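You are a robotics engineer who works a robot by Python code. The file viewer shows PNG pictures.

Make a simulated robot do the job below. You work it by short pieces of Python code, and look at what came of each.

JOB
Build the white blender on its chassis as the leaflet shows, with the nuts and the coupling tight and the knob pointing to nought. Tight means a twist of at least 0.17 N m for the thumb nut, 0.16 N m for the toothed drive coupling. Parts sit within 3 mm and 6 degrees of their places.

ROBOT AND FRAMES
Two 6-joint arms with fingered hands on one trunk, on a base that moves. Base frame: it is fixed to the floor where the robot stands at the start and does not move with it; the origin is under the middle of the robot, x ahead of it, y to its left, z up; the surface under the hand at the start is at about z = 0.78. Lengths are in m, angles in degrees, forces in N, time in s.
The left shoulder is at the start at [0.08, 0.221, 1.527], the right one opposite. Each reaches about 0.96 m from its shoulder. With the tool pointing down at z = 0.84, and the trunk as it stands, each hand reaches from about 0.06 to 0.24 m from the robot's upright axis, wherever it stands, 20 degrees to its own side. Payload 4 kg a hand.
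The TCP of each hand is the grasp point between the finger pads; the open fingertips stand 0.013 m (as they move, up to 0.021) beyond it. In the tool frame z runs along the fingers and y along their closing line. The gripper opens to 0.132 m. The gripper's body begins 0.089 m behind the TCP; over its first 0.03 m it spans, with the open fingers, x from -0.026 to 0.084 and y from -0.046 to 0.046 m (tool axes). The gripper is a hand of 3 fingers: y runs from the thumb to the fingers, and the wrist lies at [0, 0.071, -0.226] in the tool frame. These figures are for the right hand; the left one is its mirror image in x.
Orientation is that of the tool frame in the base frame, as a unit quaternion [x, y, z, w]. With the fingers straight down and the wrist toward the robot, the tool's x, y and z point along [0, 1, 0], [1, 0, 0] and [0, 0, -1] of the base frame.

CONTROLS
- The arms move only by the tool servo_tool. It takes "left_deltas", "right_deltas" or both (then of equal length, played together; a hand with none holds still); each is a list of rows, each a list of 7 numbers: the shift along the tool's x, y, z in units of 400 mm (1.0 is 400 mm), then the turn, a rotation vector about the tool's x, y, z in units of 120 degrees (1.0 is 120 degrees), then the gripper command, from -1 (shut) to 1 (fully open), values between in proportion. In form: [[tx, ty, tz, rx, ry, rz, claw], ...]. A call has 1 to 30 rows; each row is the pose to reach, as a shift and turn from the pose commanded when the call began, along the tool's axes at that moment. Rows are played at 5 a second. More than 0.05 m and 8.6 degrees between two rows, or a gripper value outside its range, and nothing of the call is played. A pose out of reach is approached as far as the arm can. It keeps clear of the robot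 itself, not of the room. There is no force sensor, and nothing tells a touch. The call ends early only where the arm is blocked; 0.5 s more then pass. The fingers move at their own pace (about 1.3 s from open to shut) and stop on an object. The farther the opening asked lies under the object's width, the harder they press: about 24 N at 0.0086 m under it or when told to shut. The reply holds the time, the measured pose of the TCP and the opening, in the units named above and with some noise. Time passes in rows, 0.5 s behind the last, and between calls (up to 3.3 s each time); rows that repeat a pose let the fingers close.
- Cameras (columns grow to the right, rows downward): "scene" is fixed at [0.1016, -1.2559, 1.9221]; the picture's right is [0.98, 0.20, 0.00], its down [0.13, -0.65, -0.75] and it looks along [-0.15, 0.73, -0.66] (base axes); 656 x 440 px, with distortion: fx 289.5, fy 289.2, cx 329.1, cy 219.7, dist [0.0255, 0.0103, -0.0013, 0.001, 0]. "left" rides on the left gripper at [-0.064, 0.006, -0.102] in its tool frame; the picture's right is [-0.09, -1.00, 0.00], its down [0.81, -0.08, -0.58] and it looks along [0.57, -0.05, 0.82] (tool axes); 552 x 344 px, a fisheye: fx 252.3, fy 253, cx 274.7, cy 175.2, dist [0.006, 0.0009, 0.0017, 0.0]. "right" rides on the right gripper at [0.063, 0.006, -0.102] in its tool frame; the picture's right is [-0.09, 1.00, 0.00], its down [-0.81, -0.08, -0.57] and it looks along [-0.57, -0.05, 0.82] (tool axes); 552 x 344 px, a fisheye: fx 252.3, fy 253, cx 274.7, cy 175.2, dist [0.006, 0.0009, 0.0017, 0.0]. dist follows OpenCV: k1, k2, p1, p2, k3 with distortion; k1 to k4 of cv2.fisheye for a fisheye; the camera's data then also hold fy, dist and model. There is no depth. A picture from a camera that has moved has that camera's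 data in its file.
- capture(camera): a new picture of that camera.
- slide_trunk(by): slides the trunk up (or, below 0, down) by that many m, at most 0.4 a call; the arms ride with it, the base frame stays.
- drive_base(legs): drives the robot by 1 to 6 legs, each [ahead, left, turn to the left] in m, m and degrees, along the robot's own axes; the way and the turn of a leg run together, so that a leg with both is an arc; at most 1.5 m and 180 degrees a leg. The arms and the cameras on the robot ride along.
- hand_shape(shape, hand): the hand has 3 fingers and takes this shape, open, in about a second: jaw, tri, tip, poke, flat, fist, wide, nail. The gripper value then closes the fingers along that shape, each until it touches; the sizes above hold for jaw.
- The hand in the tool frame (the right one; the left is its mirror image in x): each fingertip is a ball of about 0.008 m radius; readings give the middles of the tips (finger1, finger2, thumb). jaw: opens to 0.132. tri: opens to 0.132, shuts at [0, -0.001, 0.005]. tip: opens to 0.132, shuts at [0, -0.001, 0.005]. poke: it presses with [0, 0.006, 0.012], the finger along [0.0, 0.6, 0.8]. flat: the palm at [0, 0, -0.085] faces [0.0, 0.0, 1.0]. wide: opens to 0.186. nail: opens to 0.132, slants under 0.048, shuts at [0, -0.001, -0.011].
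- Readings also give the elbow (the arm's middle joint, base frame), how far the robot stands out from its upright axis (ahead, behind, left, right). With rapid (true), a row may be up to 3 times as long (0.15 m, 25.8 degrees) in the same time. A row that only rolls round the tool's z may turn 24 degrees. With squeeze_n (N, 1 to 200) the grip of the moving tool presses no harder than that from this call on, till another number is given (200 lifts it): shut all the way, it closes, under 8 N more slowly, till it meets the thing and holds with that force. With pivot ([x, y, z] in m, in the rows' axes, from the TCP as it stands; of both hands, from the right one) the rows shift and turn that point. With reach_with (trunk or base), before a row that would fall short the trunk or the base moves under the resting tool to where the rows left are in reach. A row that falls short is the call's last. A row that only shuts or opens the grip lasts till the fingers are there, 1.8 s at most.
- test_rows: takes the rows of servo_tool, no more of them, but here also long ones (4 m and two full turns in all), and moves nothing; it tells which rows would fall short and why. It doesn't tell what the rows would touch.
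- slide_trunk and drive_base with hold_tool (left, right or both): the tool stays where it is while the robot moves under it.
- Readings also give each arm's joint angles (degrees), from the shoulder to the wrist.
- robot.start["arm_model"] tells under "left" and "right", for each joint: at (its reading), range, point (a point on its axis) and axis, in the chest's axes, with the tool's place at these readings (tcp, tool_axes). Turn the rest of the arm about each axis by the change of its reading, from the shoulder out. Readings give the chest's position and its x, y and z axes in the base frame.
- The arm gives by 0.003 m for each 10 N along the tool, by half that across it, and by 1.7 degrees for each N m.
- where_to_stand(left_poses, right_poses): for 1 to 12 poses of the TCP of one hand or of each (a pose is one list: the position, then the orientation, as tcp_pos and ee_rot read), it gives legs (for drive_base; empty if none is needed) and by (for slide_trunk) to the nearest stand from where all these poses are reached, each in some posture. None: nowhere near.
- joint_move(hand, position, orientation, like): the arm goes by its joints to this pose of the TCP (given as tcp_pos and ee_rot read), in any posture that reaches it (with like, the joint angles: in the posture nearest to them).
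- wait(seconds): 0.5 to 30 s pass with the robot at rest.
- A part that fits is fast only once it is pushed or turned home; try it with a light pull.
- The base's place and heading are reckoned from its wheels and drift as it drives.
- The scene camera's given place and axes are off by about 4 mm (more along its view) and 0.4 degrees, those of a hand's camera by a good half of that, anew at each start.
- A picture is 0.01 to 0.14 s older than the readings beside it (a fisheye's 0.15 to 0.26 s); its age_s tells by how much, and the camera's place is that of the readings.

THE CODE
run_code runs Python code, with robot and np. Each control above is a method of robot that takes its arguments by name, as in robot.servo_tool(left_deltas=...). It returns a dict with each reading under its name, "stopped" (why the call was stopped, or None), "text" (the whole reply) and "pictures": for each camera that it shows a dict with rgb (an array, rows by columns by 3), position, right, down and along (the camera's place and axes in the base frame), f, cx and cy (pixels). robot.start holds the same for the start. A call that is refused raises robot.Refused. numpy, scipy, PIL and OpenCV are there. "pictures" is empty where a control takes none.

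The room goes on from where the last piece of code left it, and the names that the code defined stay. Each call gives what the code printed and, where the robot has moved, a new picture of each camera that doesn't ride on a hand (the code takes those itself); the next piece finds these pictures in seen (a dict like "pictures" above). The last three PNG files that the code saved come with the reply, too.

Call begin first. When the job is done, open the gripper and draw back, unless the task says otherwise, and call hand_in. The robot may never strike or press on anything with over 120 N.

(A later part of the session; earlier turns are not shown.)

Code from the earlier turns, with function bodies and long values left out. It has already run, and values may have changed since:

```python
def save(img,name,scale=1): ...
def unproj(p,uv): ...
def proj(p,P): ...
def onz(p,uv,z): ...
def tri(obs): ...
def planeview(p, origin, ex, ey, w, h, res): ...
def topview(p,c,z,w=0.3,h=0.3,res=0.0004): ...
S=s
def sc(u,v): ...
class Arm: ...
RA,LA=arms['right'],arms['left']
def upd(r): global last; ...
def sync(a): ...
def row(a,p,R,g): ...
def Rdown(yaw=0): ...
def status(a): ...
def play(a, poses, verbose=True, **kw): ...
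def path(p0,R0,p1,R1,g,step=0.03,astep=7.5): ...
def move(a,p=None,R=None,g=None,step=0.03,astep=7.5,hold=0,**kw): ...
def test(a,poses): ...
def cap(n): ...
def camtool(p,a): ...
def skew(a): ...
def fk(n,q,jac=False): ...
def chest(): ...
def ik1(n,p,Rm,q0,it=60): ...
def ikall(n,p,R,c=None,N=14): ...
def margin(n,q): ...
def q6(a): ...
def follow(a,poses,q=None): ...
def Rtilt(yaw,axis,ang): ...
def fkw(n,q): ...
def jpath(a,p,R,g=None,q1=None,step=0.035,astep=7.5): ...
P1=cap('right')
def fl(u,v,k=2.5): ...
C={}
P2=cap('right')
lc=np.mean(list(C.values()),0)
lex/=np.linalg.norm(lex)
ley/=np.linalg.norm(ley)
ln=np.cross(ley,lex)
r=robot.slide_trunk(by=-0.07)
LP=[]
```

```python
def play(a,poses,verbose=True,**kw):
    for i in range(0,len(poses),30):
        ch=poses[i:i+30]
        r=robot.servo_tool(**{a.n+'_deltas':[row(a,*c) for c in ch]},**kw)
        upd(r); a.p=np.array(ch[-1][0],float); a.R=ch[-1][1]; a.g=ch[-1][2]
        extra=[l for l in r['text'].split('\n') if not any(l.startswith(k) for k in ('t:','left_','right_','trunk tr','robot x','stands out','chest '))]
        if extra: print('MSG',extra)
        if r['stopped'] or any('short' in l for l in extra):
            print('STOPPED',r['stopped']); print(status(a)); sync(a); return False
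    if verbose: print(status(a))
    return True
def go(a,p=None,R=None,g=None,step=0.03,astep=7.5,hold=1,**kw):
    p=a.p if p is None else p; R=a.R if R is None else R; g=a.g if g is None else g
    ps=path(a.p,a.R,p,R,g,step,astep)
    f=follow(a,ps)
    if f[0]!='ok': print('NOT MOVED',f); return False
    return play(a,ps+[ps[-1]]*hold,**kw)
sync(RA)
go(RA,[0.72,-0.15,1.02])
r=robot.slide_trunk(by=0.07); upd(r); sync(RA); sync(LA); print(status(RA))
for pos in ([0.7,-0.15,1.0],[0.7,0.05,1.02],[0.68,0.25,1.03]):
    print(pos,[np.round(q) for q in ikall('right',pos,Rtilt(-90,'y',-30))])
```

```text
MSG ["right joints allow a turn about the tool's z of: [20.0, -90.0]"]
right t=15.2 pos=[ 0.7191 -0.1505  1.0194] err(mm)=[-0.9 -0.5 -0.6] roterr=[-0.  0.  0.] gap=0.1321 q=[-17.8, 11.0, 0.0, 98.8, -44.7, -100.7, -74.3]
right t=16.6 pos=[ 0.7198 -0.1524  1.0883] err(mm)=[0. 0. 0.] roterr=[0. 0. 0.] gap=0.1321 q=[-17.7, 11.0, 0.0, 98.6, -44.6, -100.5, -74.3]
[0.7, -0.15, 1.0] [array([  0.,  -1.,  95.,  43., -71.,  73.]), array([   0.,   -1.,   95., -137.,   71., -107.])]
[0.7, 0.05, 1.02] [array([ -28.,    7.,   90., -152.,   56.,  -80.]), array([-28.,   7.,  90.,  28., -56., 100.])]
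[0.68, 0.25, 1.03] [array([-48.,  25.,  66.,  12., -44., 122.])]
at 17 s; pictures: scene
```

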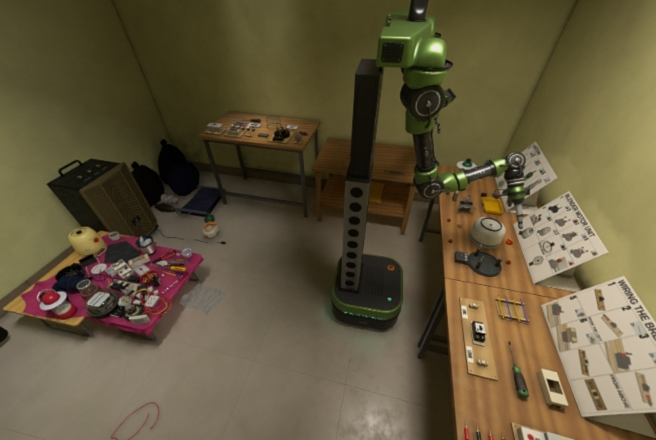

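```python
Rs=Rtilt(-90,'y',-30)
ps=jpath(RA,[0.68,0.05,1.04],Rs)
if min(x[0][2] for x in ps)>0.98 and max(x[0][0] for x in ps)<0.88:
    play(RA,ps+[ps[-1]]*2)
    V1=cap('right'); save(V1['rgb'],'v1.png',2.5)
    go(RA,[0.68,0.25,1.04],hold=2)
    V2=cap('right'); save(V2['rgb'],'v2.png',2.5)
```

```text
jpath 30 q1 [-29.   4.  96.  26. -59. 103.] min [ 0.68   -0.1524  1.04  ] max [0.7839 0.05   1.1133]
MSG ["right joints allow a turn about the tool's z of: [40.0, -110.0]"]
MSG ["right joints allow a turn about the tool's z of: [40.0, -110.0]"]
right t=23.7 pos=[0.6793 0.0494 1.0414] err(mm)=[-0.7 -0.6  1.4] roterr=[ 0.1 -0.   0.1] gap=0.1321 q=[-29.1, 3.6, 0.0, 97.3, 26.0, -59.2, 102.9]
MSG ["right joints allow a turn about the tool's z of: [30.0, -120.0]"]
right t=26.1 pos=[0.6762 0.2516 1.0421] err(mm)=[-3.8  1.6  2.1] roterr=[ 0.1 -0.1  0.1] gap=0.1321 q=[-48.5, 23.9, 0.0, 69.9, 11.1, -46.1, 123.1]
at 26 s; pictures: scene, v1.png, v2.png
```

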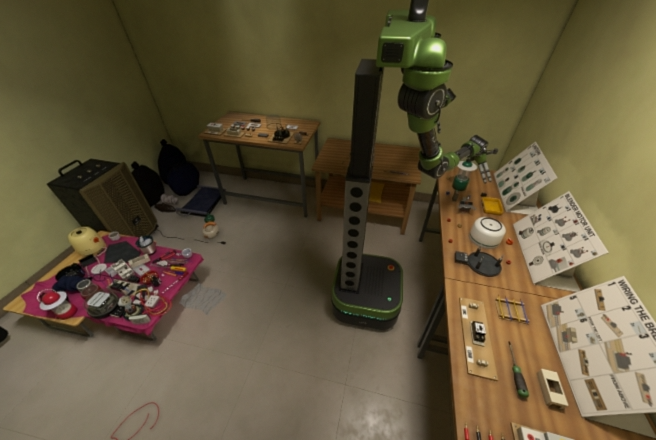

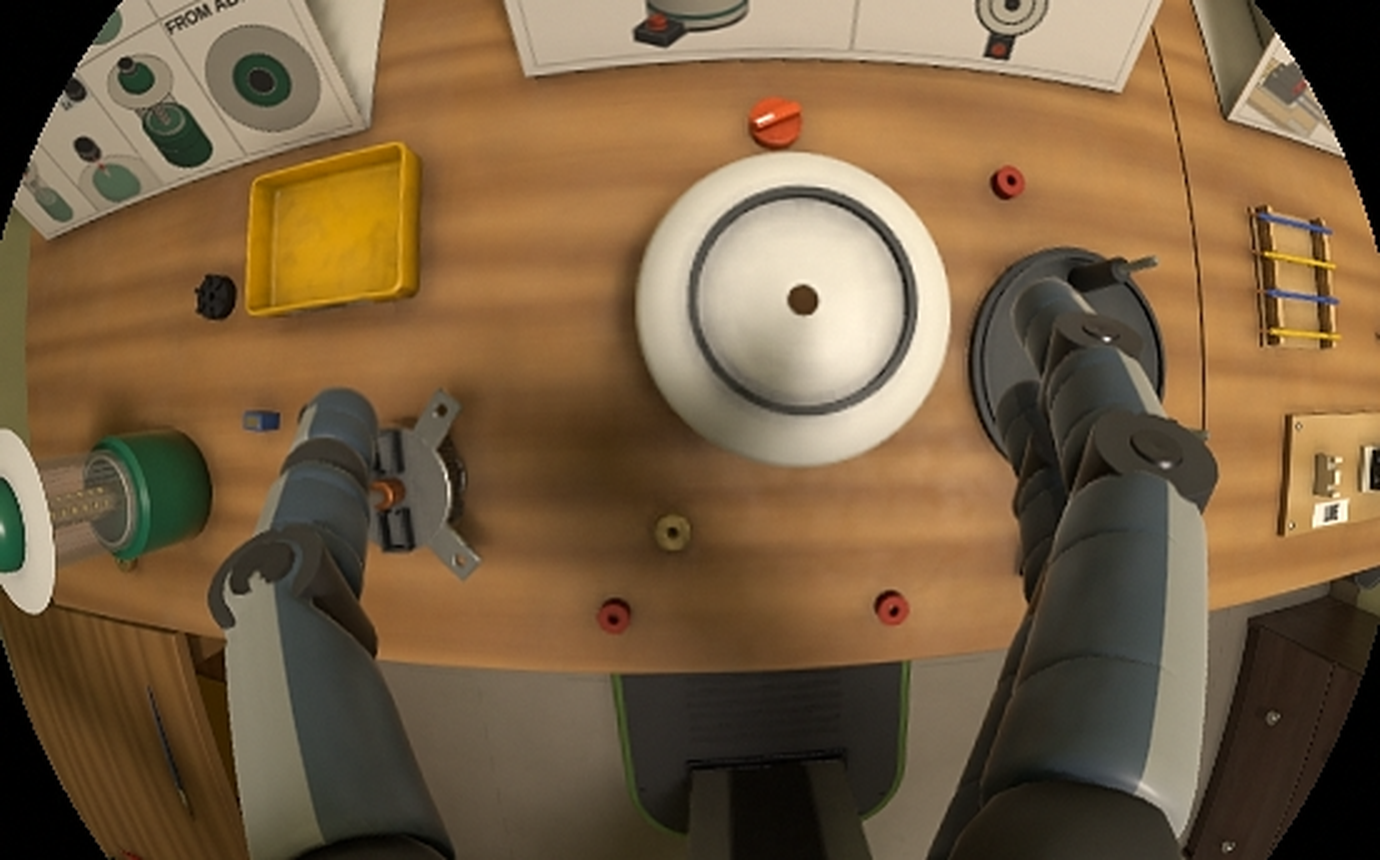

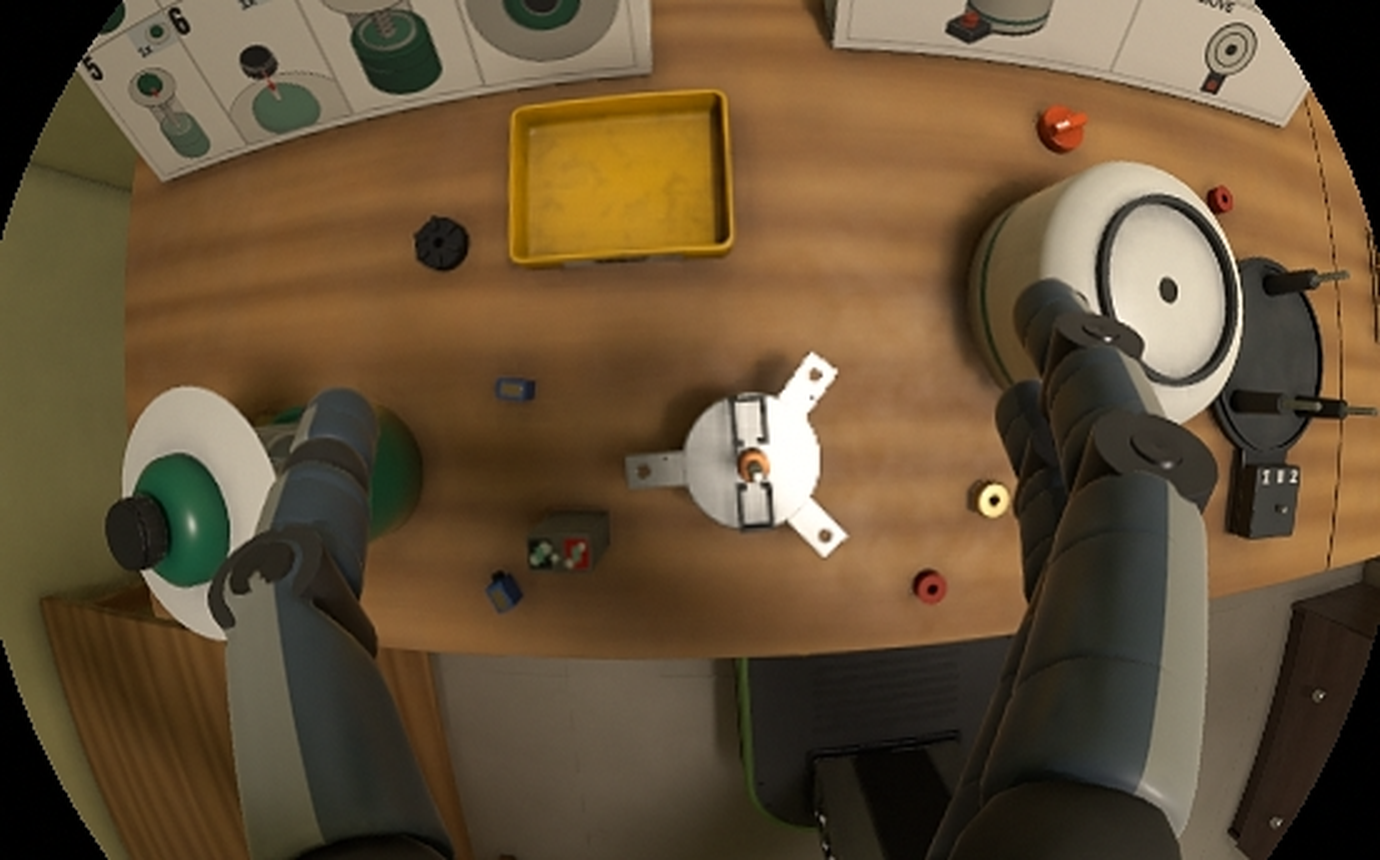

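```python
def px(u,v,k=2.5): return ((u+0.5)/k-0.5,(v+0.5)/k-0.5)
for n,a,b in [('red2',(614,617),(930,588)),('red3',(1011,180),(1224,198)),('nut1',(672,533),(994,500)),('house',(803,299),(1168,290)),('coupl',(211,296),(438,242)),('blue1',(255,421),(511,390)),
  ('mh1',(441,410),(816,374)),('mh2',(462,562),(825,536)),('knob',(777,118),(1070,123)),('stud_far',(1155,261),(1347,274)),('traycorner',(404,143),(722,90)),('leafBL',(526,76),(834,47))]:
    print(n,*tri([(V1,px(*a)),(V2,px(*b))]))
print('lantern top',tri([(V2,px(128,533)),(S,sc(262,175))]))
print('nut2',onz(V1,px(126,563),0.79))
print('blue2',onz(V2,px(501,595),0.80),'batt',onz(V2,px(560,555),0.83))
s=cap('scene'); save(s['rgb'][140:290,420:540],'s.png',7)
```

```text
red2 [0.5428 0.1184 0.7902] [array([ 0.1, -0.2]), array([-0.1,  0.2])]
red3 [ 0.8029 -0.1587  0.7892] [array([0.1, 0. ]), array([-0.1, -0. ])]
nut1 [0.5969 0.0767 0.7962] [array([ 0.1, -0.4]), array([-0.1,  0.4])]
house [0.7166 0.0032 0.8855] [array([0.1, 0. ]), array([-0.1, -0. ])]
coupl [0.7849 0.412  0.7964] [array([0.1, 0. ]), array([-0.1, -0. ])]
blue1 [0.6869 0.3672 0.8008] [array([0.1, 0. ]), array([-0.1, -0.1])]
mh1 [0.6813 0.1943 0.8405] [array([ 0.1, -0.3]), array([-0.1,  0.3])]
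mh2 [0.5957 0.1937 0.8378] [array([ 0.1, -0.6]), array([-0.1,  0.6])]
knob [ 0.8404 -0.0055  0.8009] [array([ 0. , -0.4]), array([-0.1,  0.4])]
stud_far [ 0.7361 -0.2024  0.8724] [array([ 0. , -0.2]), array([-0. ,  0.1])]
traycorner [0.8541 0.2278 0.8105] [array([ 0.1, -0.3]), array([-0.1,  0.3])]
leafBL [0.8958 0.1509 0.7879] [array([0.1, 0.2]), array([-0.1, -0.2])]
lantern top (array([0.6391, 0.5312, 0.9498]), [array([ 4.3, -2.4]), array([-0.1, -1. ])])
nut2 [0.5765 0.5777 0.79  ]
blue2 [0.5604 0.3892 0.8   ] batt [0.5932 0.3386 0.83  ]
at 26 s; pictures: s.png
```

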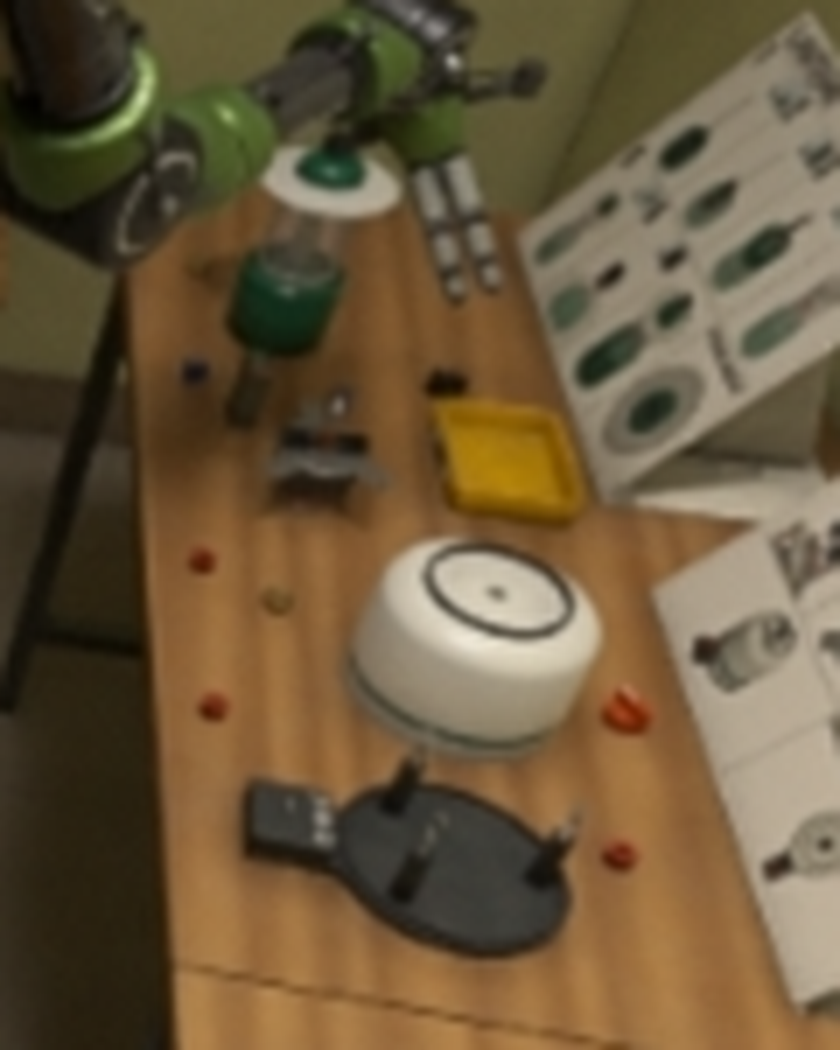

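```python
_play=play
def play(a,poses,verbose=True,**kw):
    for i in range(0,len(poses),30):
        ch=poses[i:i+30]
        r=robot.servo_tool(**{a.n+'_deltas':[row(a,*c) for c in ch]},**kw)
        upd(r); a.p=np.array(ch[-1][0],float); a.R=ch[-1][1]; a.g=ch[-1][2]
        extra=[l for l in r['text'].split('\n') if not any(l.startswith(k) for k in ('t:','left_','right_','trunk tr','robot x','stands out','chest ')) and 'joints allow a turn' not in l]
        if extra: print('MSG',extra)
        if r['stopped'] or any('short' in l for l in extra):
            print('STOPPED',r['stopped']); print(status(a)); sync(a); return False
    if verbose: print(status(a))
    return True
go(RA,[0.68,-0.1,1.02],hold=2)
V3=cap('right')
go(RA,[0.66,-0.22,0.98],hold=2)
V4=cap('right'); save(V4['rgb'],'v4.png',2.5)
sync(LA)
ps=jpath(LA,[0.66,0.62,1.08],Rtilt(90,'y',-30))
```

```text
right t=29.1 pos=[ 0.6788 -0.1003  1.0224] err(mm)=[-1.2 -0.3  2.4] roterr=[ 0.1 -0.   0.3] gap=0.1321 q=[-7.4, -4.0, 0.0, 102.6, 39.2, -68.8, 81.5]
right t=30.8 pos=[ 0.6577 -0.2198  0.981 ] err(mm)=[-2.3  0.2  1. ] roterr=[ 0.1 -0.1  0.3] gap=0.1321 q=[12.3, -6.4, 0.0, 98.1, 46.8, -77.4, 61.6]
jpath 15 q1 [  54.   33.   61.   47. -110.   35.] min [0.3946 0.62   1.0374] max [0.66   0.7357 1.08  ]
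at 31 s; pictures: scene, v4.png
```

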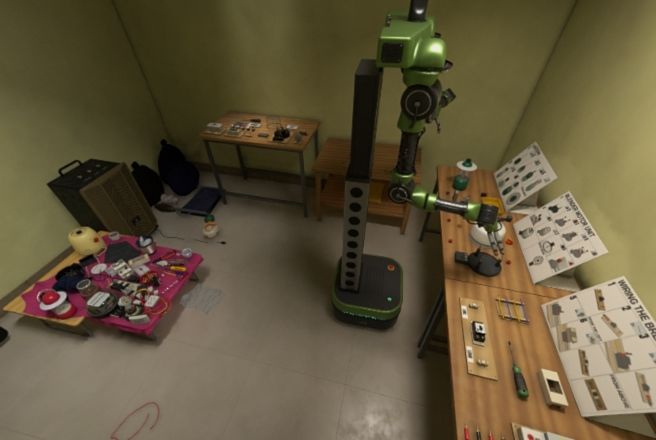

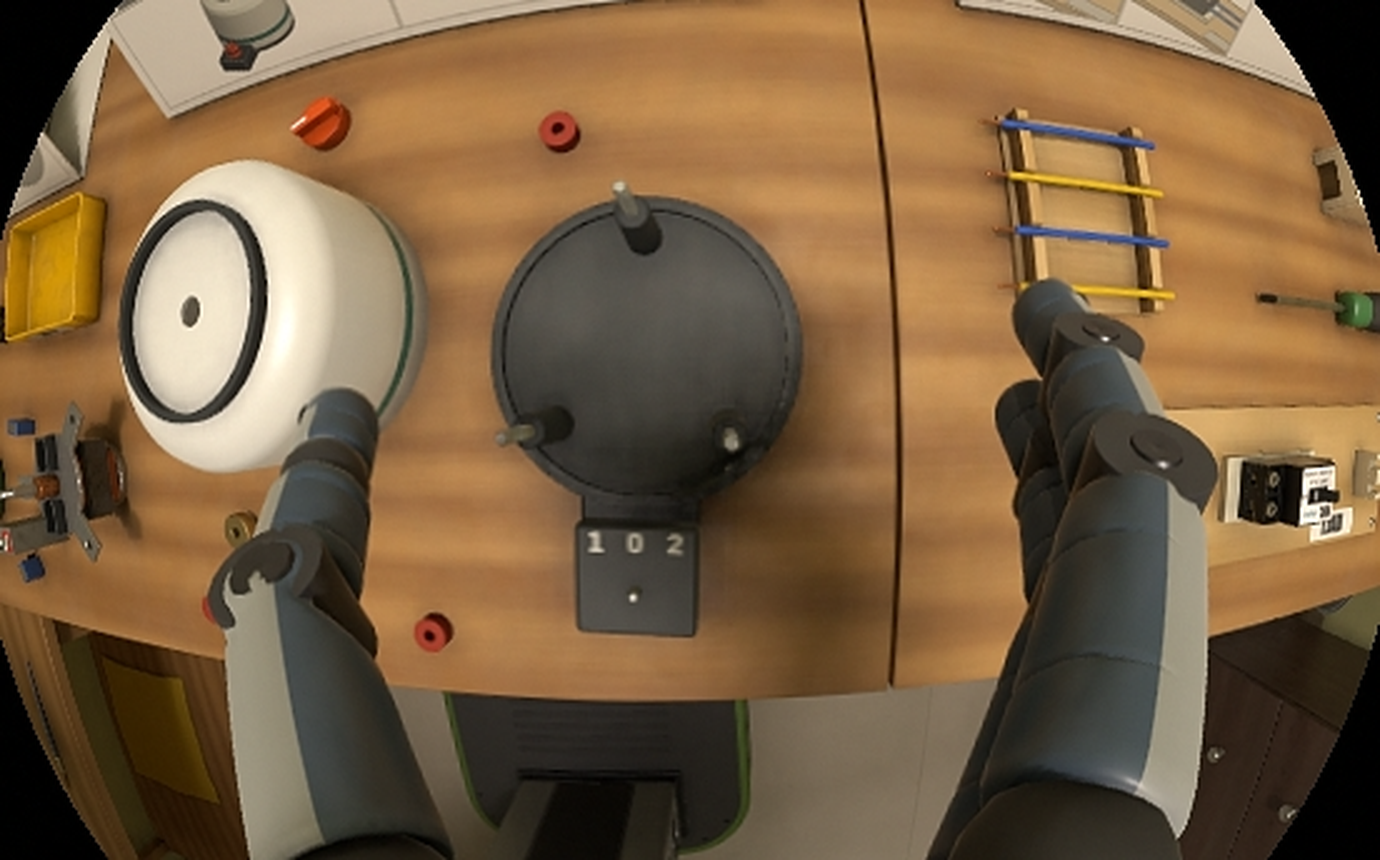

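```python
play(LA,ps+[ps[-1]]*2)
W1=cap('left'); save(W1['rgb'],'w1.png',2.5)
```

```text
left t=35.1 pos=[0.6599 0.6193 1.0815] err(mm)=[-0.1 -0.7  1.5] roterr=[-0.   0.1  0.1] gap=0.1321 q=[54.3, 32.2, 0.0, 63.1, 47.4, -111.1, 36.0]
at 35 s; pictures: scene, w1.png
```

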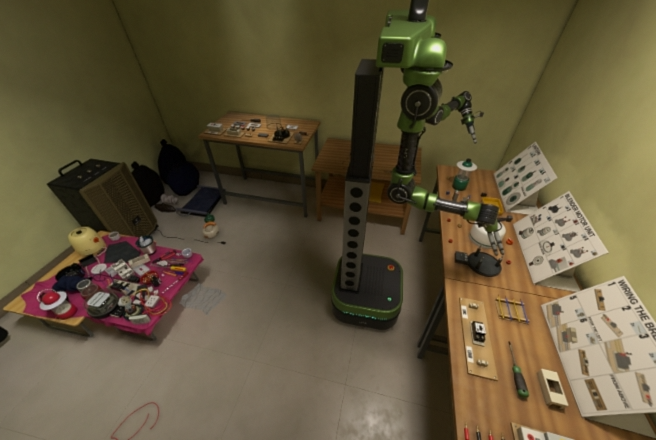

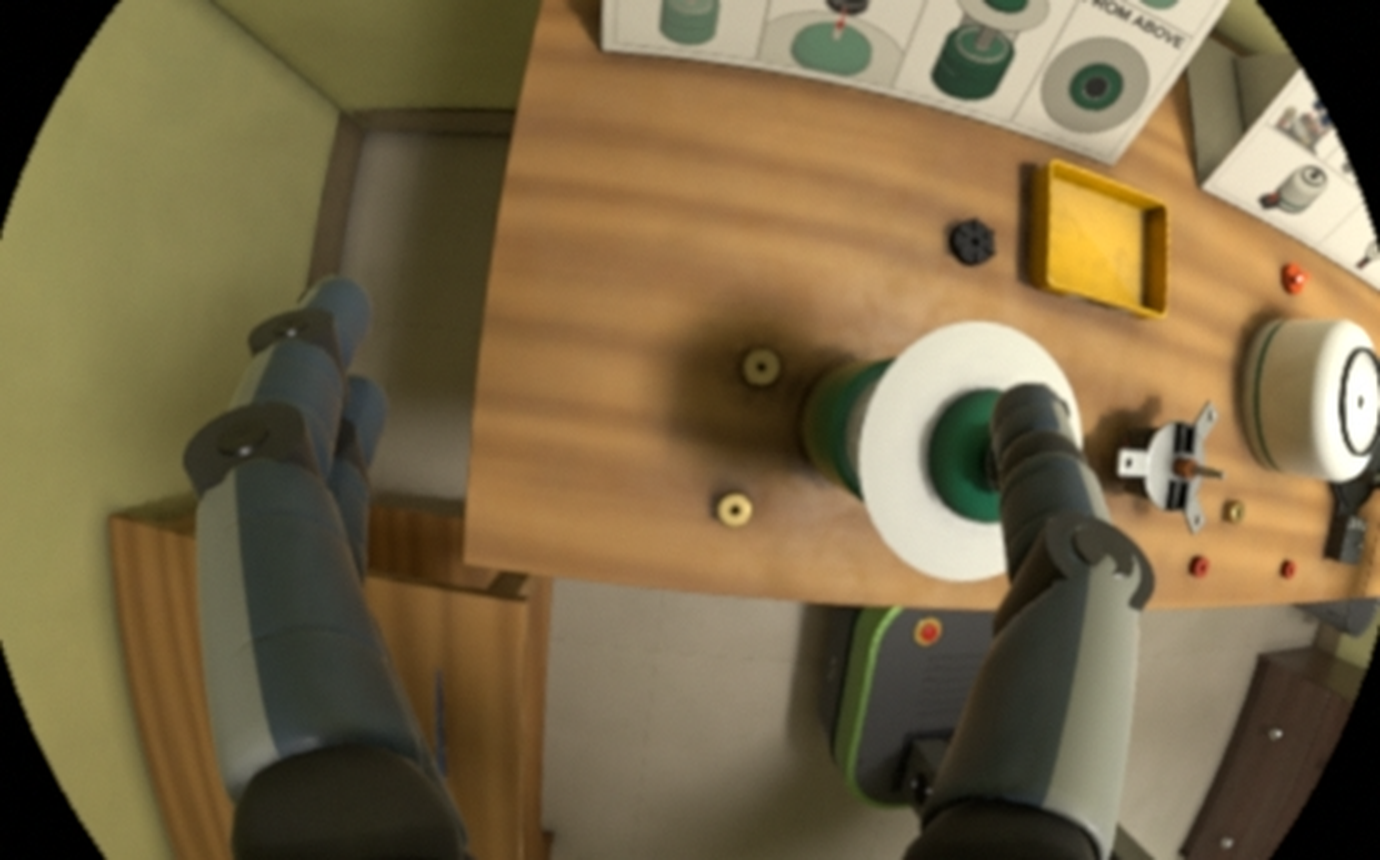

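```python
print('nut2',onz(W1,px(734,509),0.792),'nut3',onz(W1,px(761,367),0.792),'coupl',onz(W1,px(974,242),0.797))
print('hat',tri([(W1,px(962,580)),(V2,px(222,638))]),tri([(W1,px(975,321)),(V2,px(185,387))]))
go(LA,[0.5,0.62,1.08])
for i in range(4):
    r=robot.wait(seconds=0.5); upd(r); print(r['right_tcp_pos'],r['right_ee_rot'],r['right_joint angles'],r['chest position'])
def yawrange(n,p,c,y0=-90,qs=None):
    ss=ikall(n,p,Rdown(y0),c,10); out=[]
    for s in ss:
        lim=[]
        for d in (-1,1):
            q=s; y=y0
            while abs(y-y0)<400:
                q2=ik1(n,c[1].T@(np.array(p)-c[0]),c[1].T@Rdown(y+5*d).as_matrix(),q)
                if q2 is None or margin(n,q2)<3 or q2[2]<15: break
                q=q2;y+=5*d
            lim.append(y)
        out.append((int(np.sign(s[4])),lim))
    return out
for z in (0.87,):
  for cz in (1.58,1.53):
    for d in (0.32,0.37,0.42,0.47,0.52):
        print(z,cz,d,yawrange('right',[0.076+d,-0.22,z],(np.array([0,0,cz]),np.eye(3))))
```

```text
nut2 [0.5833 0.5683 0.792 ] nut3 [0.6782 0.5588 0.792 ] coupl [0.7833 0.4113 0.797 ]
hat (array([0.5862, 0.4815, 0.95  ]), [array([0. , 0.5]), array([-0. , -0.5])]) (array([0.7033, 0.4867, 0.9435]), [array([-0. ,  0.1]), array([-0. , -0.1])])
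NOT MOVED ('fail', 1, 6, array([  56.,   30.,   66.,   47., -113.,   35.]))
[0.6578, -0.2198, 0.981] [0.966, 0.001, 0.26, -0.001] [12.3, -6.5, 0.0, 98.2, 46.8, -77.3, 61.7] [0.1323, 0.0016, 1.5811]
[0.6578, -0.2198, 0.981] [0.966, 0.001, 0.26, -0.001] [12.3, -6.5, 0.0, 98.2, 46.8, -77.3, 61.7] [0.1323, 0.0016, 1.5811]
[0.6578, -0.2198, 0.981] [0.966, 0.001, 0.259, -0.001] [12.3, -6.5, 0.0, 98.2, 46.8, -77.3, 61.7] [0.1323, 0.0016, 1.5811]
[0.6578, -0.2198, 0.981] [0.966, 0.001, 0.26, -0.001] [12.3, -6.5, 0.0, 98.2, 46.8, -77.3, 61.7] [0.1323, 0.0016, 1.5811]
0.87 1.58 0.32 [(1, [-160, -40]), (-1, [-170, -40])]
0.87 1.58 0.37 [(-1, [-170, -30]), (1, [-160, -35])]
0.87 1.58 0.42 [(-1, [-170, 170]), (1, [-160, -35])]
0.87 1.58 0.47 [(1, [-160, -35]), (-1, [-170, -30])]
0.87 1.58 0.52 [(-1, [-170, -85]), (1, [-160, -85])]
0.87 1.53 0.32 [(-1, [-170, -60]), (1, [-160, -60])]
0.87 1.53 0.37 [(1, [-160, -55]), (-1, [-170, -55])]
0.87 1.53 0.42 [(1, [-160, -50]), (-1, [-170, -50])]
0.87 1.53 0.47 [(-1, [-170, -30]), (1, [-160, -35])]
0.87 1.53 0.52 [(-1, [-170, -45]), (1, [-160, -45])]
at 37 s; pictures: scene
```

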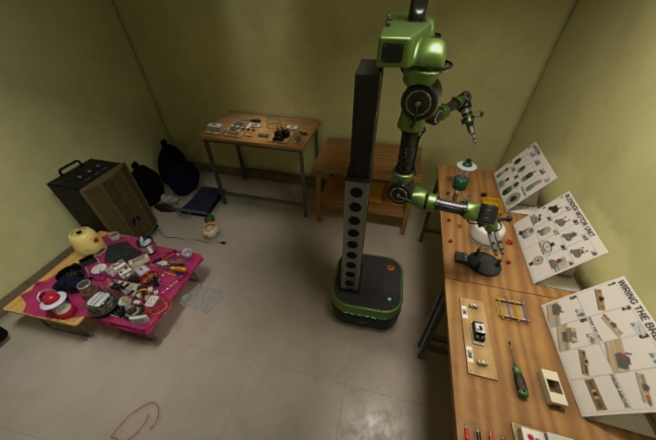

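```python
ims=[]
for sh in ('tri','tip','nail','jaw'):
    r=robot.hand_shape(shape=sh,hand='right'); upd(r); print(sh,r['right_finger_gap'],r['right_fingertips'])
    for g in (-0.6,-0.75):
        play(RA,[(RA.p,RA.R,g)]*2,verbose=False); print('  ',g,RA.gap,RA.tips.tolist())
    ims.append(cap('right')['rgb'])
save(np.vstack([np.hstack(ims[:2]),np.hstack(ims[2:])]),'shapes.png',1.3)
```

```text
tri 0.1321 [[0.0121, 0.0745, 0.0052], [-0.0117, 0.0735, 0.0054], [-0.0001, -0.0746, 0.0038]]
   -0.6 0.0267 [[0.0117, 0.0201, 0.0052], [-0.0119, 0.0206, 0.005], [0.0004, -0.0225, 0.0039]]
   -0.75 0.0149 [[0.0119, 0.0153, 0.0061], [-0.0116, 0.0164, 0.0057], [-0.0007, -0.0165, 0.0033]]
tip 0.1305 [[0.0117, 0.0706, 0.0057], [-0.0122, 0.0707, 0.0064], [0.0001, -0.0737, 0.005]]
   -0.6 0.0255 [[0.0125, 0.0215, 0.0045], [-0.0111, 0.0206, 0.0057], [-0.0005, -0.0228, 0.0039]]
   -0.75 0.0153 [[0.0119, 0.0147, 0.0055], [-0.0118, 0.0146, 0.0043], [0.0003, -0.0153, 0.0046]]
nail 0.1305 [[0.012, 0.072, 0.0057], [-0.0121, 0.0721, 0.0055], [0.0, -0.0744, 0.0046]]
   -0.6 0.0259 [[0.0124, 0.0204, -0.0114], [-0.0127, 0.0205, -0.0114], [0.0001, -0.0216, -0.0113]]
   -0.75 0.0155 [[0.0117, 0.0148, -0.0114], [-0.0117, 0.0153, -0.0106], [0.0, -0.0161, -0.0127]]
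jaw 0.1285 [[0.0127, 0.0698, 0.0057], [-0.0118, 0.0687, 0.0064], [0.001, -0.0731, 0.0045]]
   -0.6 0.0242 [[0.0128, 0.0188, 0.004], [-0.0125, 0.0195, 0.0037], [0.0, -0.0181, 0.0026]]
   -0.75 0.0157 [[0.0111, 0.015, 0.005], [-0.012, 0.0153, 0.0047], [-0.0003, -0.0164, 0.0038]]
at 55 s; pictures: scene, shapes.png
```

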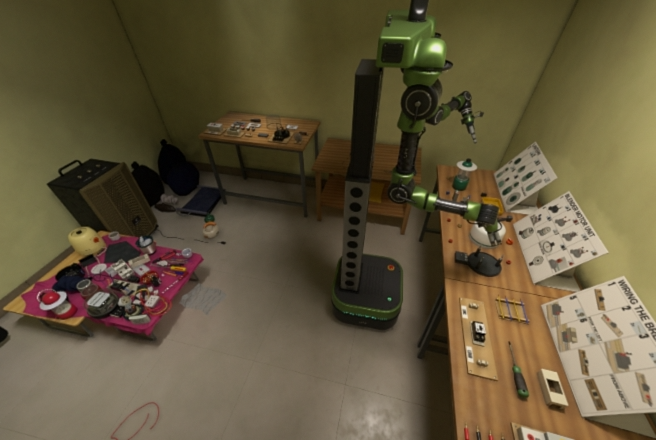

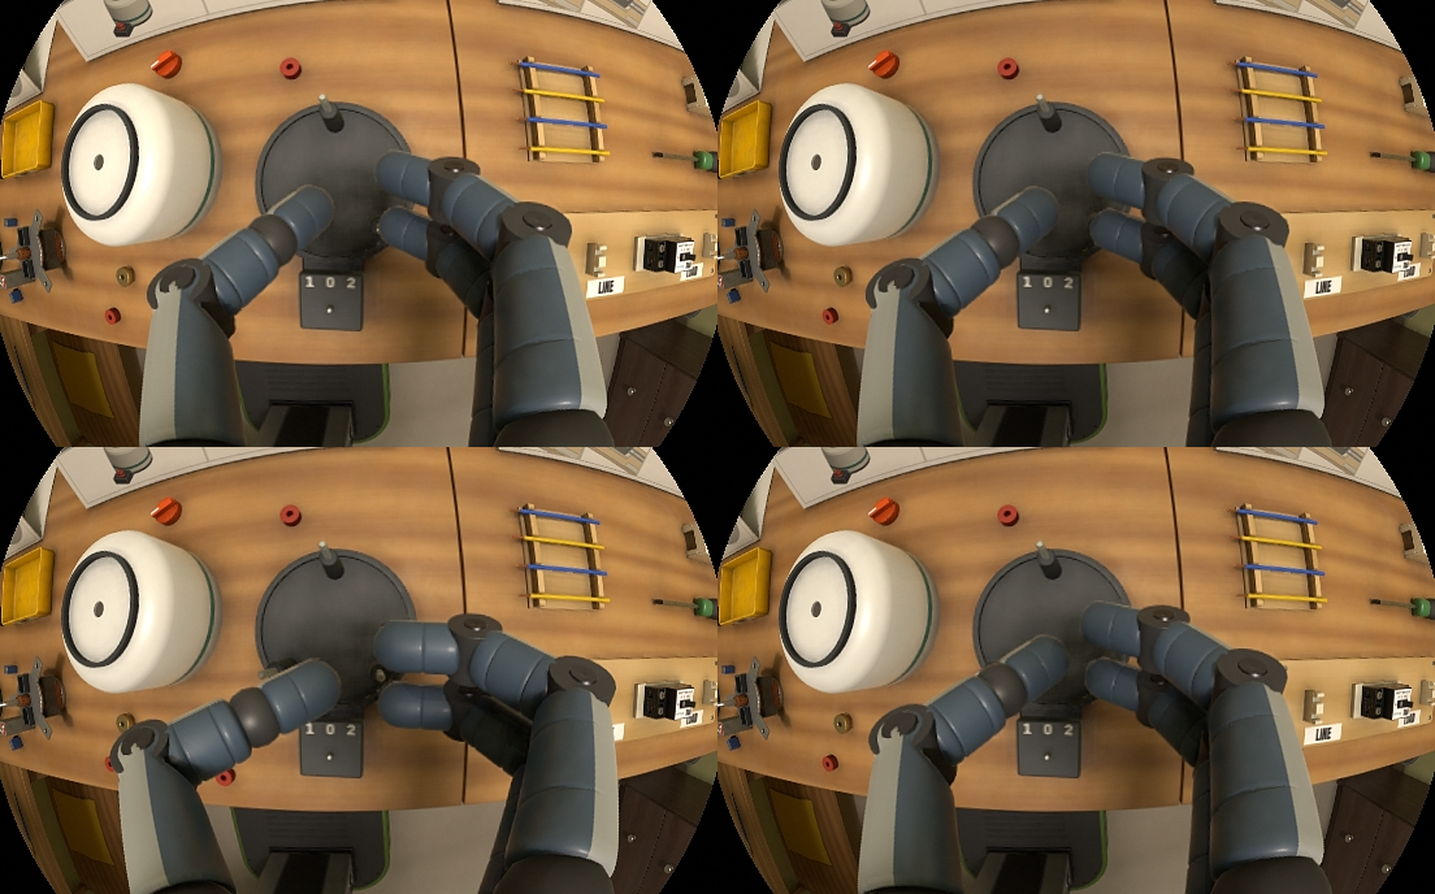

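```python
print(onz(S,(420,356),0.0),onz(S,(421,241),0.0))
for pos,R in (([0.5,0.45,1.1],Rtilt(130,'y',-35)),([0.5,0.5,1.1],Rtilt(120,'y',-50))):
    print([np.round(q) for q in ikall('left',pos,R)])
ps=jpath(LA,[0.5,0.5,1.12],Rtilt(120,'y',-50))
```

```text
[ 0.5181 -0.327  -0.    ] [0.5663 0.7431 0.    ]
[array([  66.,  -10.,  115.,   69., -103.,   73.]), array([  66.,  -10.,  115., -111.,  103., -107.])]
[array([  74.,   -4.,  103.,   78., -111.,   51.]), array([  74.,   -4.,  103., -102.,  111., -129.])]
jpath 7 q1 [  74.   -4.  106.   79. -111.   54.] min [0.5   0.5   1.074] max [0.66 0.62 1.12]
at 55 s; pictures: none, as the robot has not moved
```

```python
print('lantern knob',onz(V2,px(128,533),1.0),onz(V2,px(128,533),0.98))
play(LA,[(LA.p,LA.R,-0.6)]*2)
ps=jpath(LA,[0.46,0.5,1.13],Rtilt(120,'y',-55))
ps=[(p+np.array([0,0,0.02*np.sin(np.pi*(i+1)/len(ps))]),R,g) for i,(p,R,g) in enumerate(ps)]
print(follow(LA,ps))
if follow(LA,ps)[0]=='ok':
    play(LA,ps)
    r=robot.drive_base(legs=[[0.06,0.1,0]]); upd(r); print(r['text']); sync(RA); sync(LA)
```

```text
lantern knob [0.6466 0.4718 1.    ] [0.6424 0.4999 0.98  ]
left t=57.6 pos=[0.6598 0.6194 1.0817] err(mm)=[-0.2 -0.6  1.7] roterr=[-0.  -0.   0.1] gap=0.0269 q=[54.3, 32.2, 0.0, 63.2, 47.4, -111.1, 36.1]
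no ik
Traceback (most recent call last):
  File "code19", line 5, in <module>
    ps=[(p+np.array([0,0,0.02*np.sin(np.pi*(i+1)/len(ps))]),R,g) for i,(p,R,g) in enumerate(ps)]
                                                                                  ~~~~~~~~~^^^^
TypeError: 'NoneType' object is not iterable
at 58 s; pictures: scene
```

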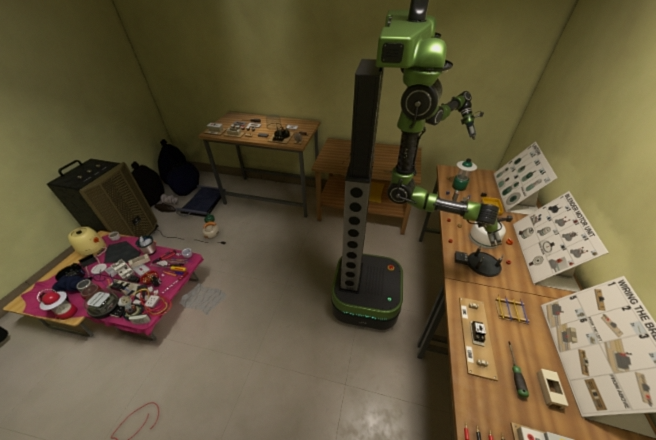

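```python
ps=jpath(LA,[0.5,0.45,1.12],Rtilt(130,'y',-35))
print(follow(LA,ps))
if follow(LA,ps)[0]=='ok' and min(x[0][2] for x in ps)>1.05:
    play(LA,ps)
    r=robot.drive_base(legs=[[0.06,0.1,0]]); upd(r); print(r['text']); sync(RA); sync(LA)
```

```text
jpath 9 q1 [  66.  -10.  118.   70. -105.   76.] min [0.5  0.45 1.07] max [0.66 0.62 1.12]
('ok', np.float64(5.3), array([  66.,  -10.,  118.,   70., -105.,   76.]))
left t=60.6 pos=[0.4987 0.4498 1.1203] err(mm)=[-1.3 -0.2  0.3] roterr=[ 0.  -0.1 -0. ] gap=0.0273 q=[66.5, -10.1, 0.0, 119.0, 70.5, -105.3, 75.9]
t: 62.6
left_tcp_pos: [0.5578, 0.5479, 1.1225]
left_ee_rot: [-0.326, 0.896, -0.103, 0.283]
left_finger_gap: 0.0273
left_shape: jaw
left_fingertips: [[-0.0121, 0.0207, 0.0054], [0.0118, 0.0208, 0.0047], [0.0002, -0.0217, 0.0044]]
left_joint angles: [66.6, -10.0, 0.0, 119.0, 70.6, -105.4, 75.9]
left_elbow: [0.2596, 0.2933, 1.2041]
right_tcp_pos: [0.716, -0.122, 0.9813]
right_ee_rot: [0.966, 0.002, 0.26, -0.002]
right_finger_gap: 0.016
right_shape: jaw
right_fingertips: [[0.0117, 0.0156, 0.0047], [-0.0121, 0.0159, 0.0052], [0.0001, -0.0165, 0.0039]]
right_joint angles: [12.3, -6.4, 0.0, 98.2, 46.7, -77.4, 61.7]
right_elbow: [0.2703, -0.1209, 1.2043]
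trunk travel left (down, up): [-0.834, 0.006]
robot x, y, heading: [0.193, 0.1002, 0.0]
stands out: [0.55, 0.29, 0.567, 0.359]
chest position: [0.1916, 0.0972, 1.5813]
chest axes: [[1.0, 0.0041, -0.0003], [-0.0041, 1.0, 0.001], [0.0003, -0.001, 1.0]]
at 63 s; pictures: scene
```

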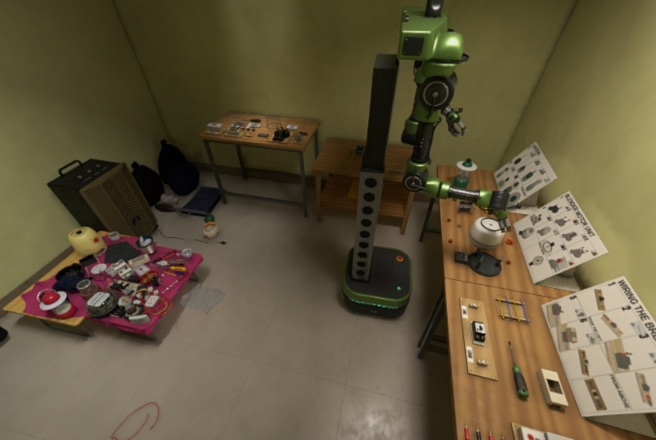

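```python
def snap(a,name=None):
    p=cap(a.n); p['tp']=a.mp.copy(); p['tR']=a.mR; p['tips']=a.tips.copy(); p['arm']=a.n
    return p
def jgo(a,p,R,g=None,zmin=0.9,hold=2):
    ps=path(a.p,a.R,p,R,a.g if g is None else g)
    f=follow(a,ps)
    if f[0]!='ok' or f[1]<1:
        ps=jpath(a,p,R,g)
        if ps is None: return False
    if min(x[0][2] for x in ps)<zmin: print('too low'); return False
    return play(a,ps+[ps[-1]]*hold)
play(RA,[(RA.p,RA.R,1.0)]*2)
CAL=[]
for pos,yaw,tilt in [([0.68,-0.12,0.96],-90,-30),([0.70,-0.22,0.95],-90,-30),([0.67,-0.19,0.93],-90,0),([0.67,-0.19,0.93],-125,0),([0.67,-0.19,0.93],-160,0),([0.67,-0.19,0.94],-50,-5),([0.68,-0.19,0.95],0,-25),([0.68,-0.19,0.94],60,-20),([0.68,-0.19,0.94],110,0),([0.68,-0.19,0.94],150,0)]:
    if jgo(RA,pos,Rtilt(yaw,'y',tilt),zmin=0.915,hold=3): CAL.append(snap(RA))
print(len(CAL))
save(np.vstack([np.hstack([c['rgb'] for c in CAL[i:i+2]]) for i in range(0,len(CAL)-1,2)]),'cal.png')
```

```text
right t=64.6 pos=[ 0.7174 -0.1209  0.9819] err(mm)=[1.4 1.1 0.6] roterr=[-0.1 -0.  -0. ] gap=0.1313 q=[12.1, -6.3, 0.0, 98.2, 46.7, -77.3, 61.9]
right t=65.8 pos=[ 0.6824 -0.1169  0.9607] err(mm)=[2.4 3.1 0.7] roterr=[ 0.1 -0.   0.3] gap=0.1313 q=[13.2, -11.5, 0.0, 99.3, 47.6, -75.3, 58.1]
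right t=67.2 pos=[ 0.7017 -0.2183  0.9508] err(mm)=[1.7 1.7 0.8] roterr=[ 0.1 -0.1 -0.2] gap=0.1313 q=[28.1, -3.0, 0.0, 89.6, 48.7, -85.3, 47.4]
right t=68.8 pos=[ 0.6727 -0.1891  0.9274] err(mm)=[ 2.7  0.9 -2.6] roterr=[-0.2  0.1 -0.1] gap=0.1313 q=[19.2, 6.9, 0.0, 79.8, 37.9, -99.3, 73.1]
right t=70.4 pos=[ 0.672  -0.1885  0.9306] err(mm)=[2.  1.5 0.6] roterr=[ 0.  -0.3 -0.2] gap=0.1313 q=[19.5, 0.1, 0.0, 87.9, 39.3, -78.1, 100.9]
right t=72.1 pos=[ 0.6725 -0.1875  0.9302] err(mm)=[2.5 2.5 0.2] roterr=[-0.  -0.3 -0.2] gap=0.1313 q=[15.4, -5.3, 0.0, 93.5, 26.4, -56.4, 136.4]
no ik
right t=77.2 pos=[ 0.682  -0.188   0.9515] err(mm)=[2.  2.  1.5] roterr=[-0.2  0.3 -0. ] gap=0.1313 q=[10.1, 0.5, 0.0, 92.4, -2.9, -107.8, -10.5]
right t=79.9 pos=[ 0.6812 -0.1888  0.9395] err(mm)=[ 1.2  1.2 -0.5] roterr=[-0.1 -0.  -0. ] gap=0.1313 q=[1.0, -2.3, 0.0, 91.9, -34.0, -91.4, -54.9]
right t=82.3 pos=[ 0.6833 -0.1869  0.9407] err(mm)=[3.3 3.1 0.7] roterr=[-0.1 -0.  -0.2] gap=0.1313 q=[0.1, 0.8, 0.0, 88.8, -38.5, -77.1, -105.1]
right t=84.3 pos=[ 0.6828 -0.1877  0.9396] err(mm)=[ 2.8  2.3 -0.4] roterr=[-0.2 -0.3 -0.2] gap=0.1313 q=[5.2, -4.8, 0.0, 94.7, -19.9, -54.0, -148.3]
9
at 84 s; pictures: scene, cal.png
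```

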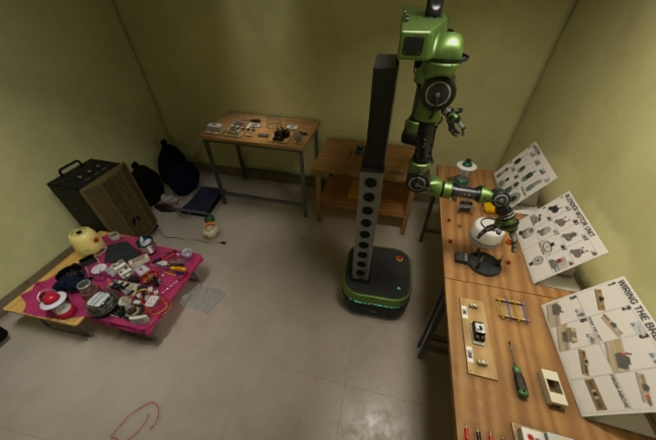

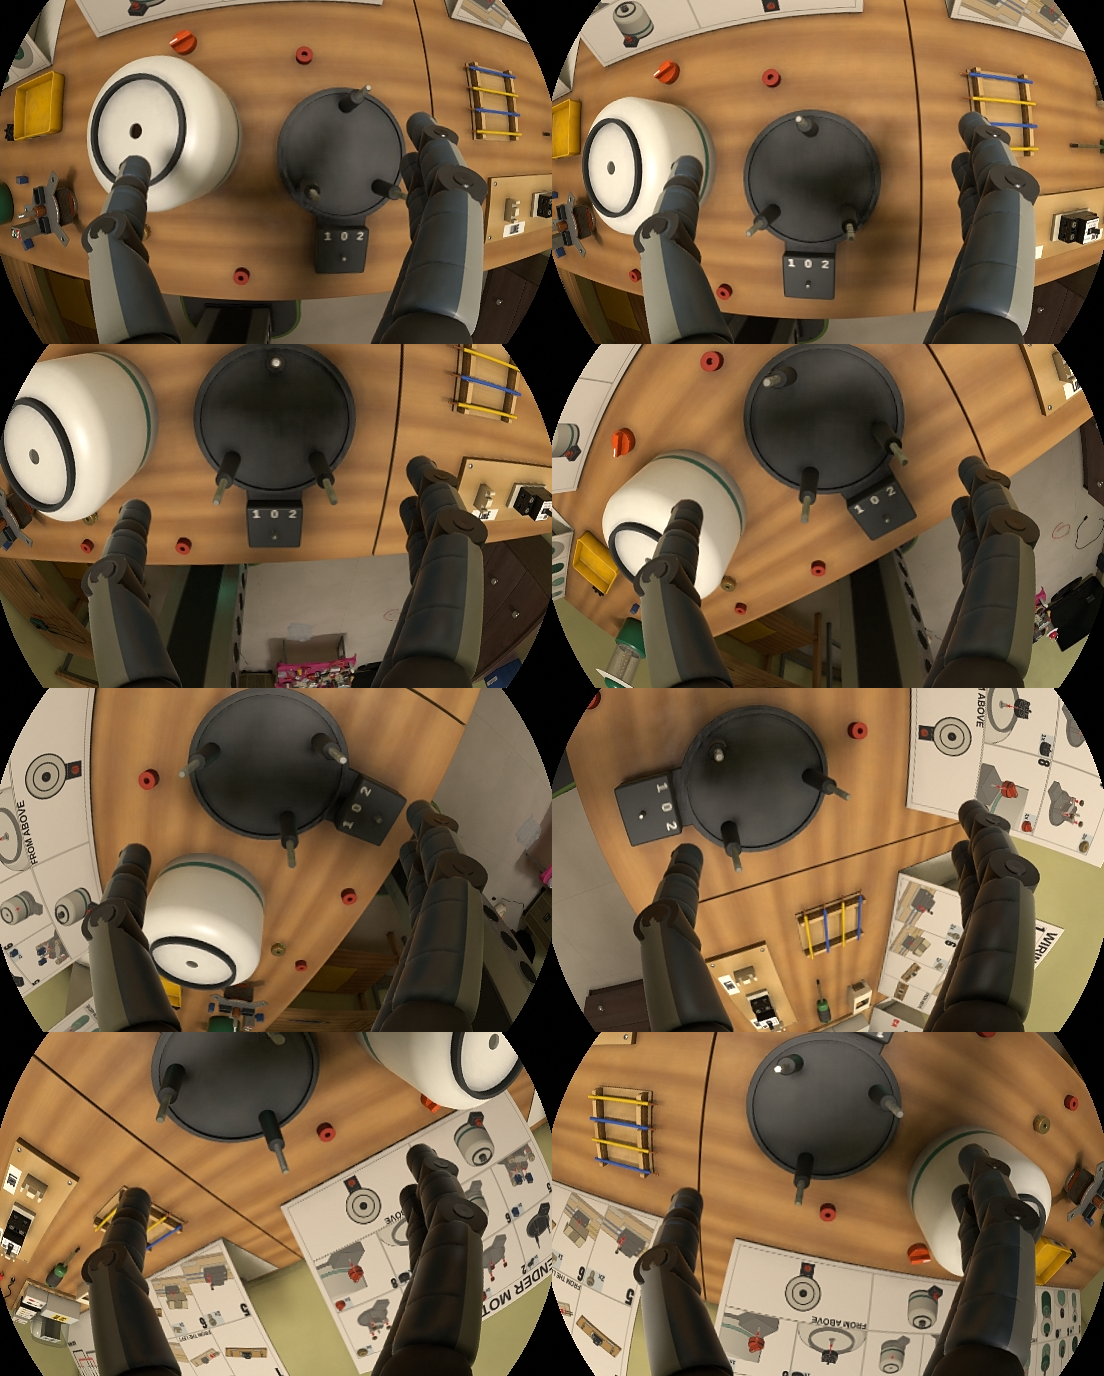

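```python
for c in CAL:
    t,Rm=c['tR'].inv().apply(c['position']-c['tp']), c['tR'].inv().as_matrix()@np.stack([c['right'],c['down'],c['along']],1)
    print(t,Rm[:,2],Rm[:,0])
F={}
for n,o in dict(red3=[(0,(305,55)),(1,(771-552,77)),(4,(149,779-688))],red1=[(0,(241,276)),(2,(183,547-344)),(3,(818-552,568-344))],hole=[(0,(135,131)),(1,(611-552,168)),(4,(194,964-688))],
   zero=[(0,(344,236)),(1,(808-552,264)),(5,(666-552,808-688))],sF=[(0,(367,88)),(1,(799-552,120)),(2,(275,363-344))],sL=[(1,(752-552,233)),(2,(218,502-344)),(5,(719-552,757-688))],sR=[(1,(851-552,236)),(2,(332,500-344)),(4,(343,759-688))],
   ks=[(0,(343,259)),(1,(808-552,286)),(5,(641-552,816-688))],red2=[(2,(87,547-344)),(3,(740-552,608-344)),(4,(301,965-688))]).items():
    F[n],e=tri([(CAL[i],uv) for i,uv in o]); print(n,F[n],e)
def grid(views,F,w=0.026,res=0.0002):
    rows=[]
    for n,X in F.items():
        row_=[]
        for c in views:
            im=topview(c,X,X[2],w,w,res).copy(); h=im.shape[0]//2
            im=(255*(im/255.)**0.7).astype(np.uint8)
            for d in (-1,1):
                im[h,h+d*6:h+d*12:d]=(0,255,0); im[h+d*6:h+d*12:d,h]=(0,255,0)
            im[0]=255; im[:,0]=255
            row_.append(im)
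        rows.append(np.hstack(row_))
    return np.vstack(rows)
save(grid(CAL,F),'grid.png')
```

```text
[ 0.0627  0.0083 -0.1024] [-0.5696 -0.0536  0.8202] [-0.0929  0.9956  0.0006]
[ 0.0639  0.0055 -0.1017] [-0.5741 -0.0533  0.8171] [-0.0911  0.9959  0.0009]
[ 0.0633  0.0061 -0.1034] [-0.5707 -0.0529  0.8194] [-0.0915  0.9958  0.0005]
[ 0.0666  0.0057 -0.1023] [-0.5725 -0.0528  0.8182] [-0.0938  0.9956 -0.0013]
[ 0.0652  0.0058 -0.1009] [-0.5713 -0.051   0.8192] [-0.0905  0.9959 -0.0011]
[ 0.0621  0.0057 -0.1014] [-0.5729 -0.0497  0.818 ] [-0.09    0.996  -0.0024]
[ 0.0629  0.0073 -0.1022] [-0.574  -0.0519  0.8172] [-0.0909  0.9958 -0.0005]
[ 0.0633  0.0042 -0.1023] [-0.572  -0.055   0.8184] [-0.0912  0.9958  0.0031]
[ 0.0639  0.0049 -0.1025] [-0.5725 -0.053   0.8181] [-0.0925  0.9958 -0.0002]
red3 [ 0.8017 -0.1559  0.7899] [array([-0.6,  0.4]), array([ 2.3, -0.9]), array([-0.1,  2. ])]
red1 [ 0.5347 -0.0551  0.7875] [array([-0.6, -0.7]), array([ 0.9, -1.2]), array([0.5, 1.7])]
hole [0.7162 0.0074 0.8843] [array([-0.3,  1.5]), array([ 1.5, -1.6]), array([-0.1,  1.4])]
zero [ 0.589  -0.182   0.8179] [array([-0.2,  1.7]), array([ 0.4, -0.2]), array([ 1.7, -0.8])]
sF [ 0.7351 -0.1959  0.8796] [array([-0.6,  0.5]), array([ 0.1, -2.5]), array([0.7, 2.6])]
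sL [ 0.6456 -0.1457  0.8747] [array([-0.1, -0.8]), array([0.8, 1. ]), array([-0.1, -0.7])]
sR [ 0.6363 -0.2302  0.8671] [array([ 1.4, -1.1]), array([ 0.1, -0.9]), array([1.5, 2.8])]
ks [ 0.5644 -0.1797  0.8234] [array([-0.2,  1.1]), array([ 0. , -0.5]), array([ 0.7, -0.1])]
red2 [0.5392 0.1316 0.7794] [array([ 0.1, -2.2]), array([1. , 0.5]), array([0.2, 1.3])]
at 84 s; pictures: grid.png
```

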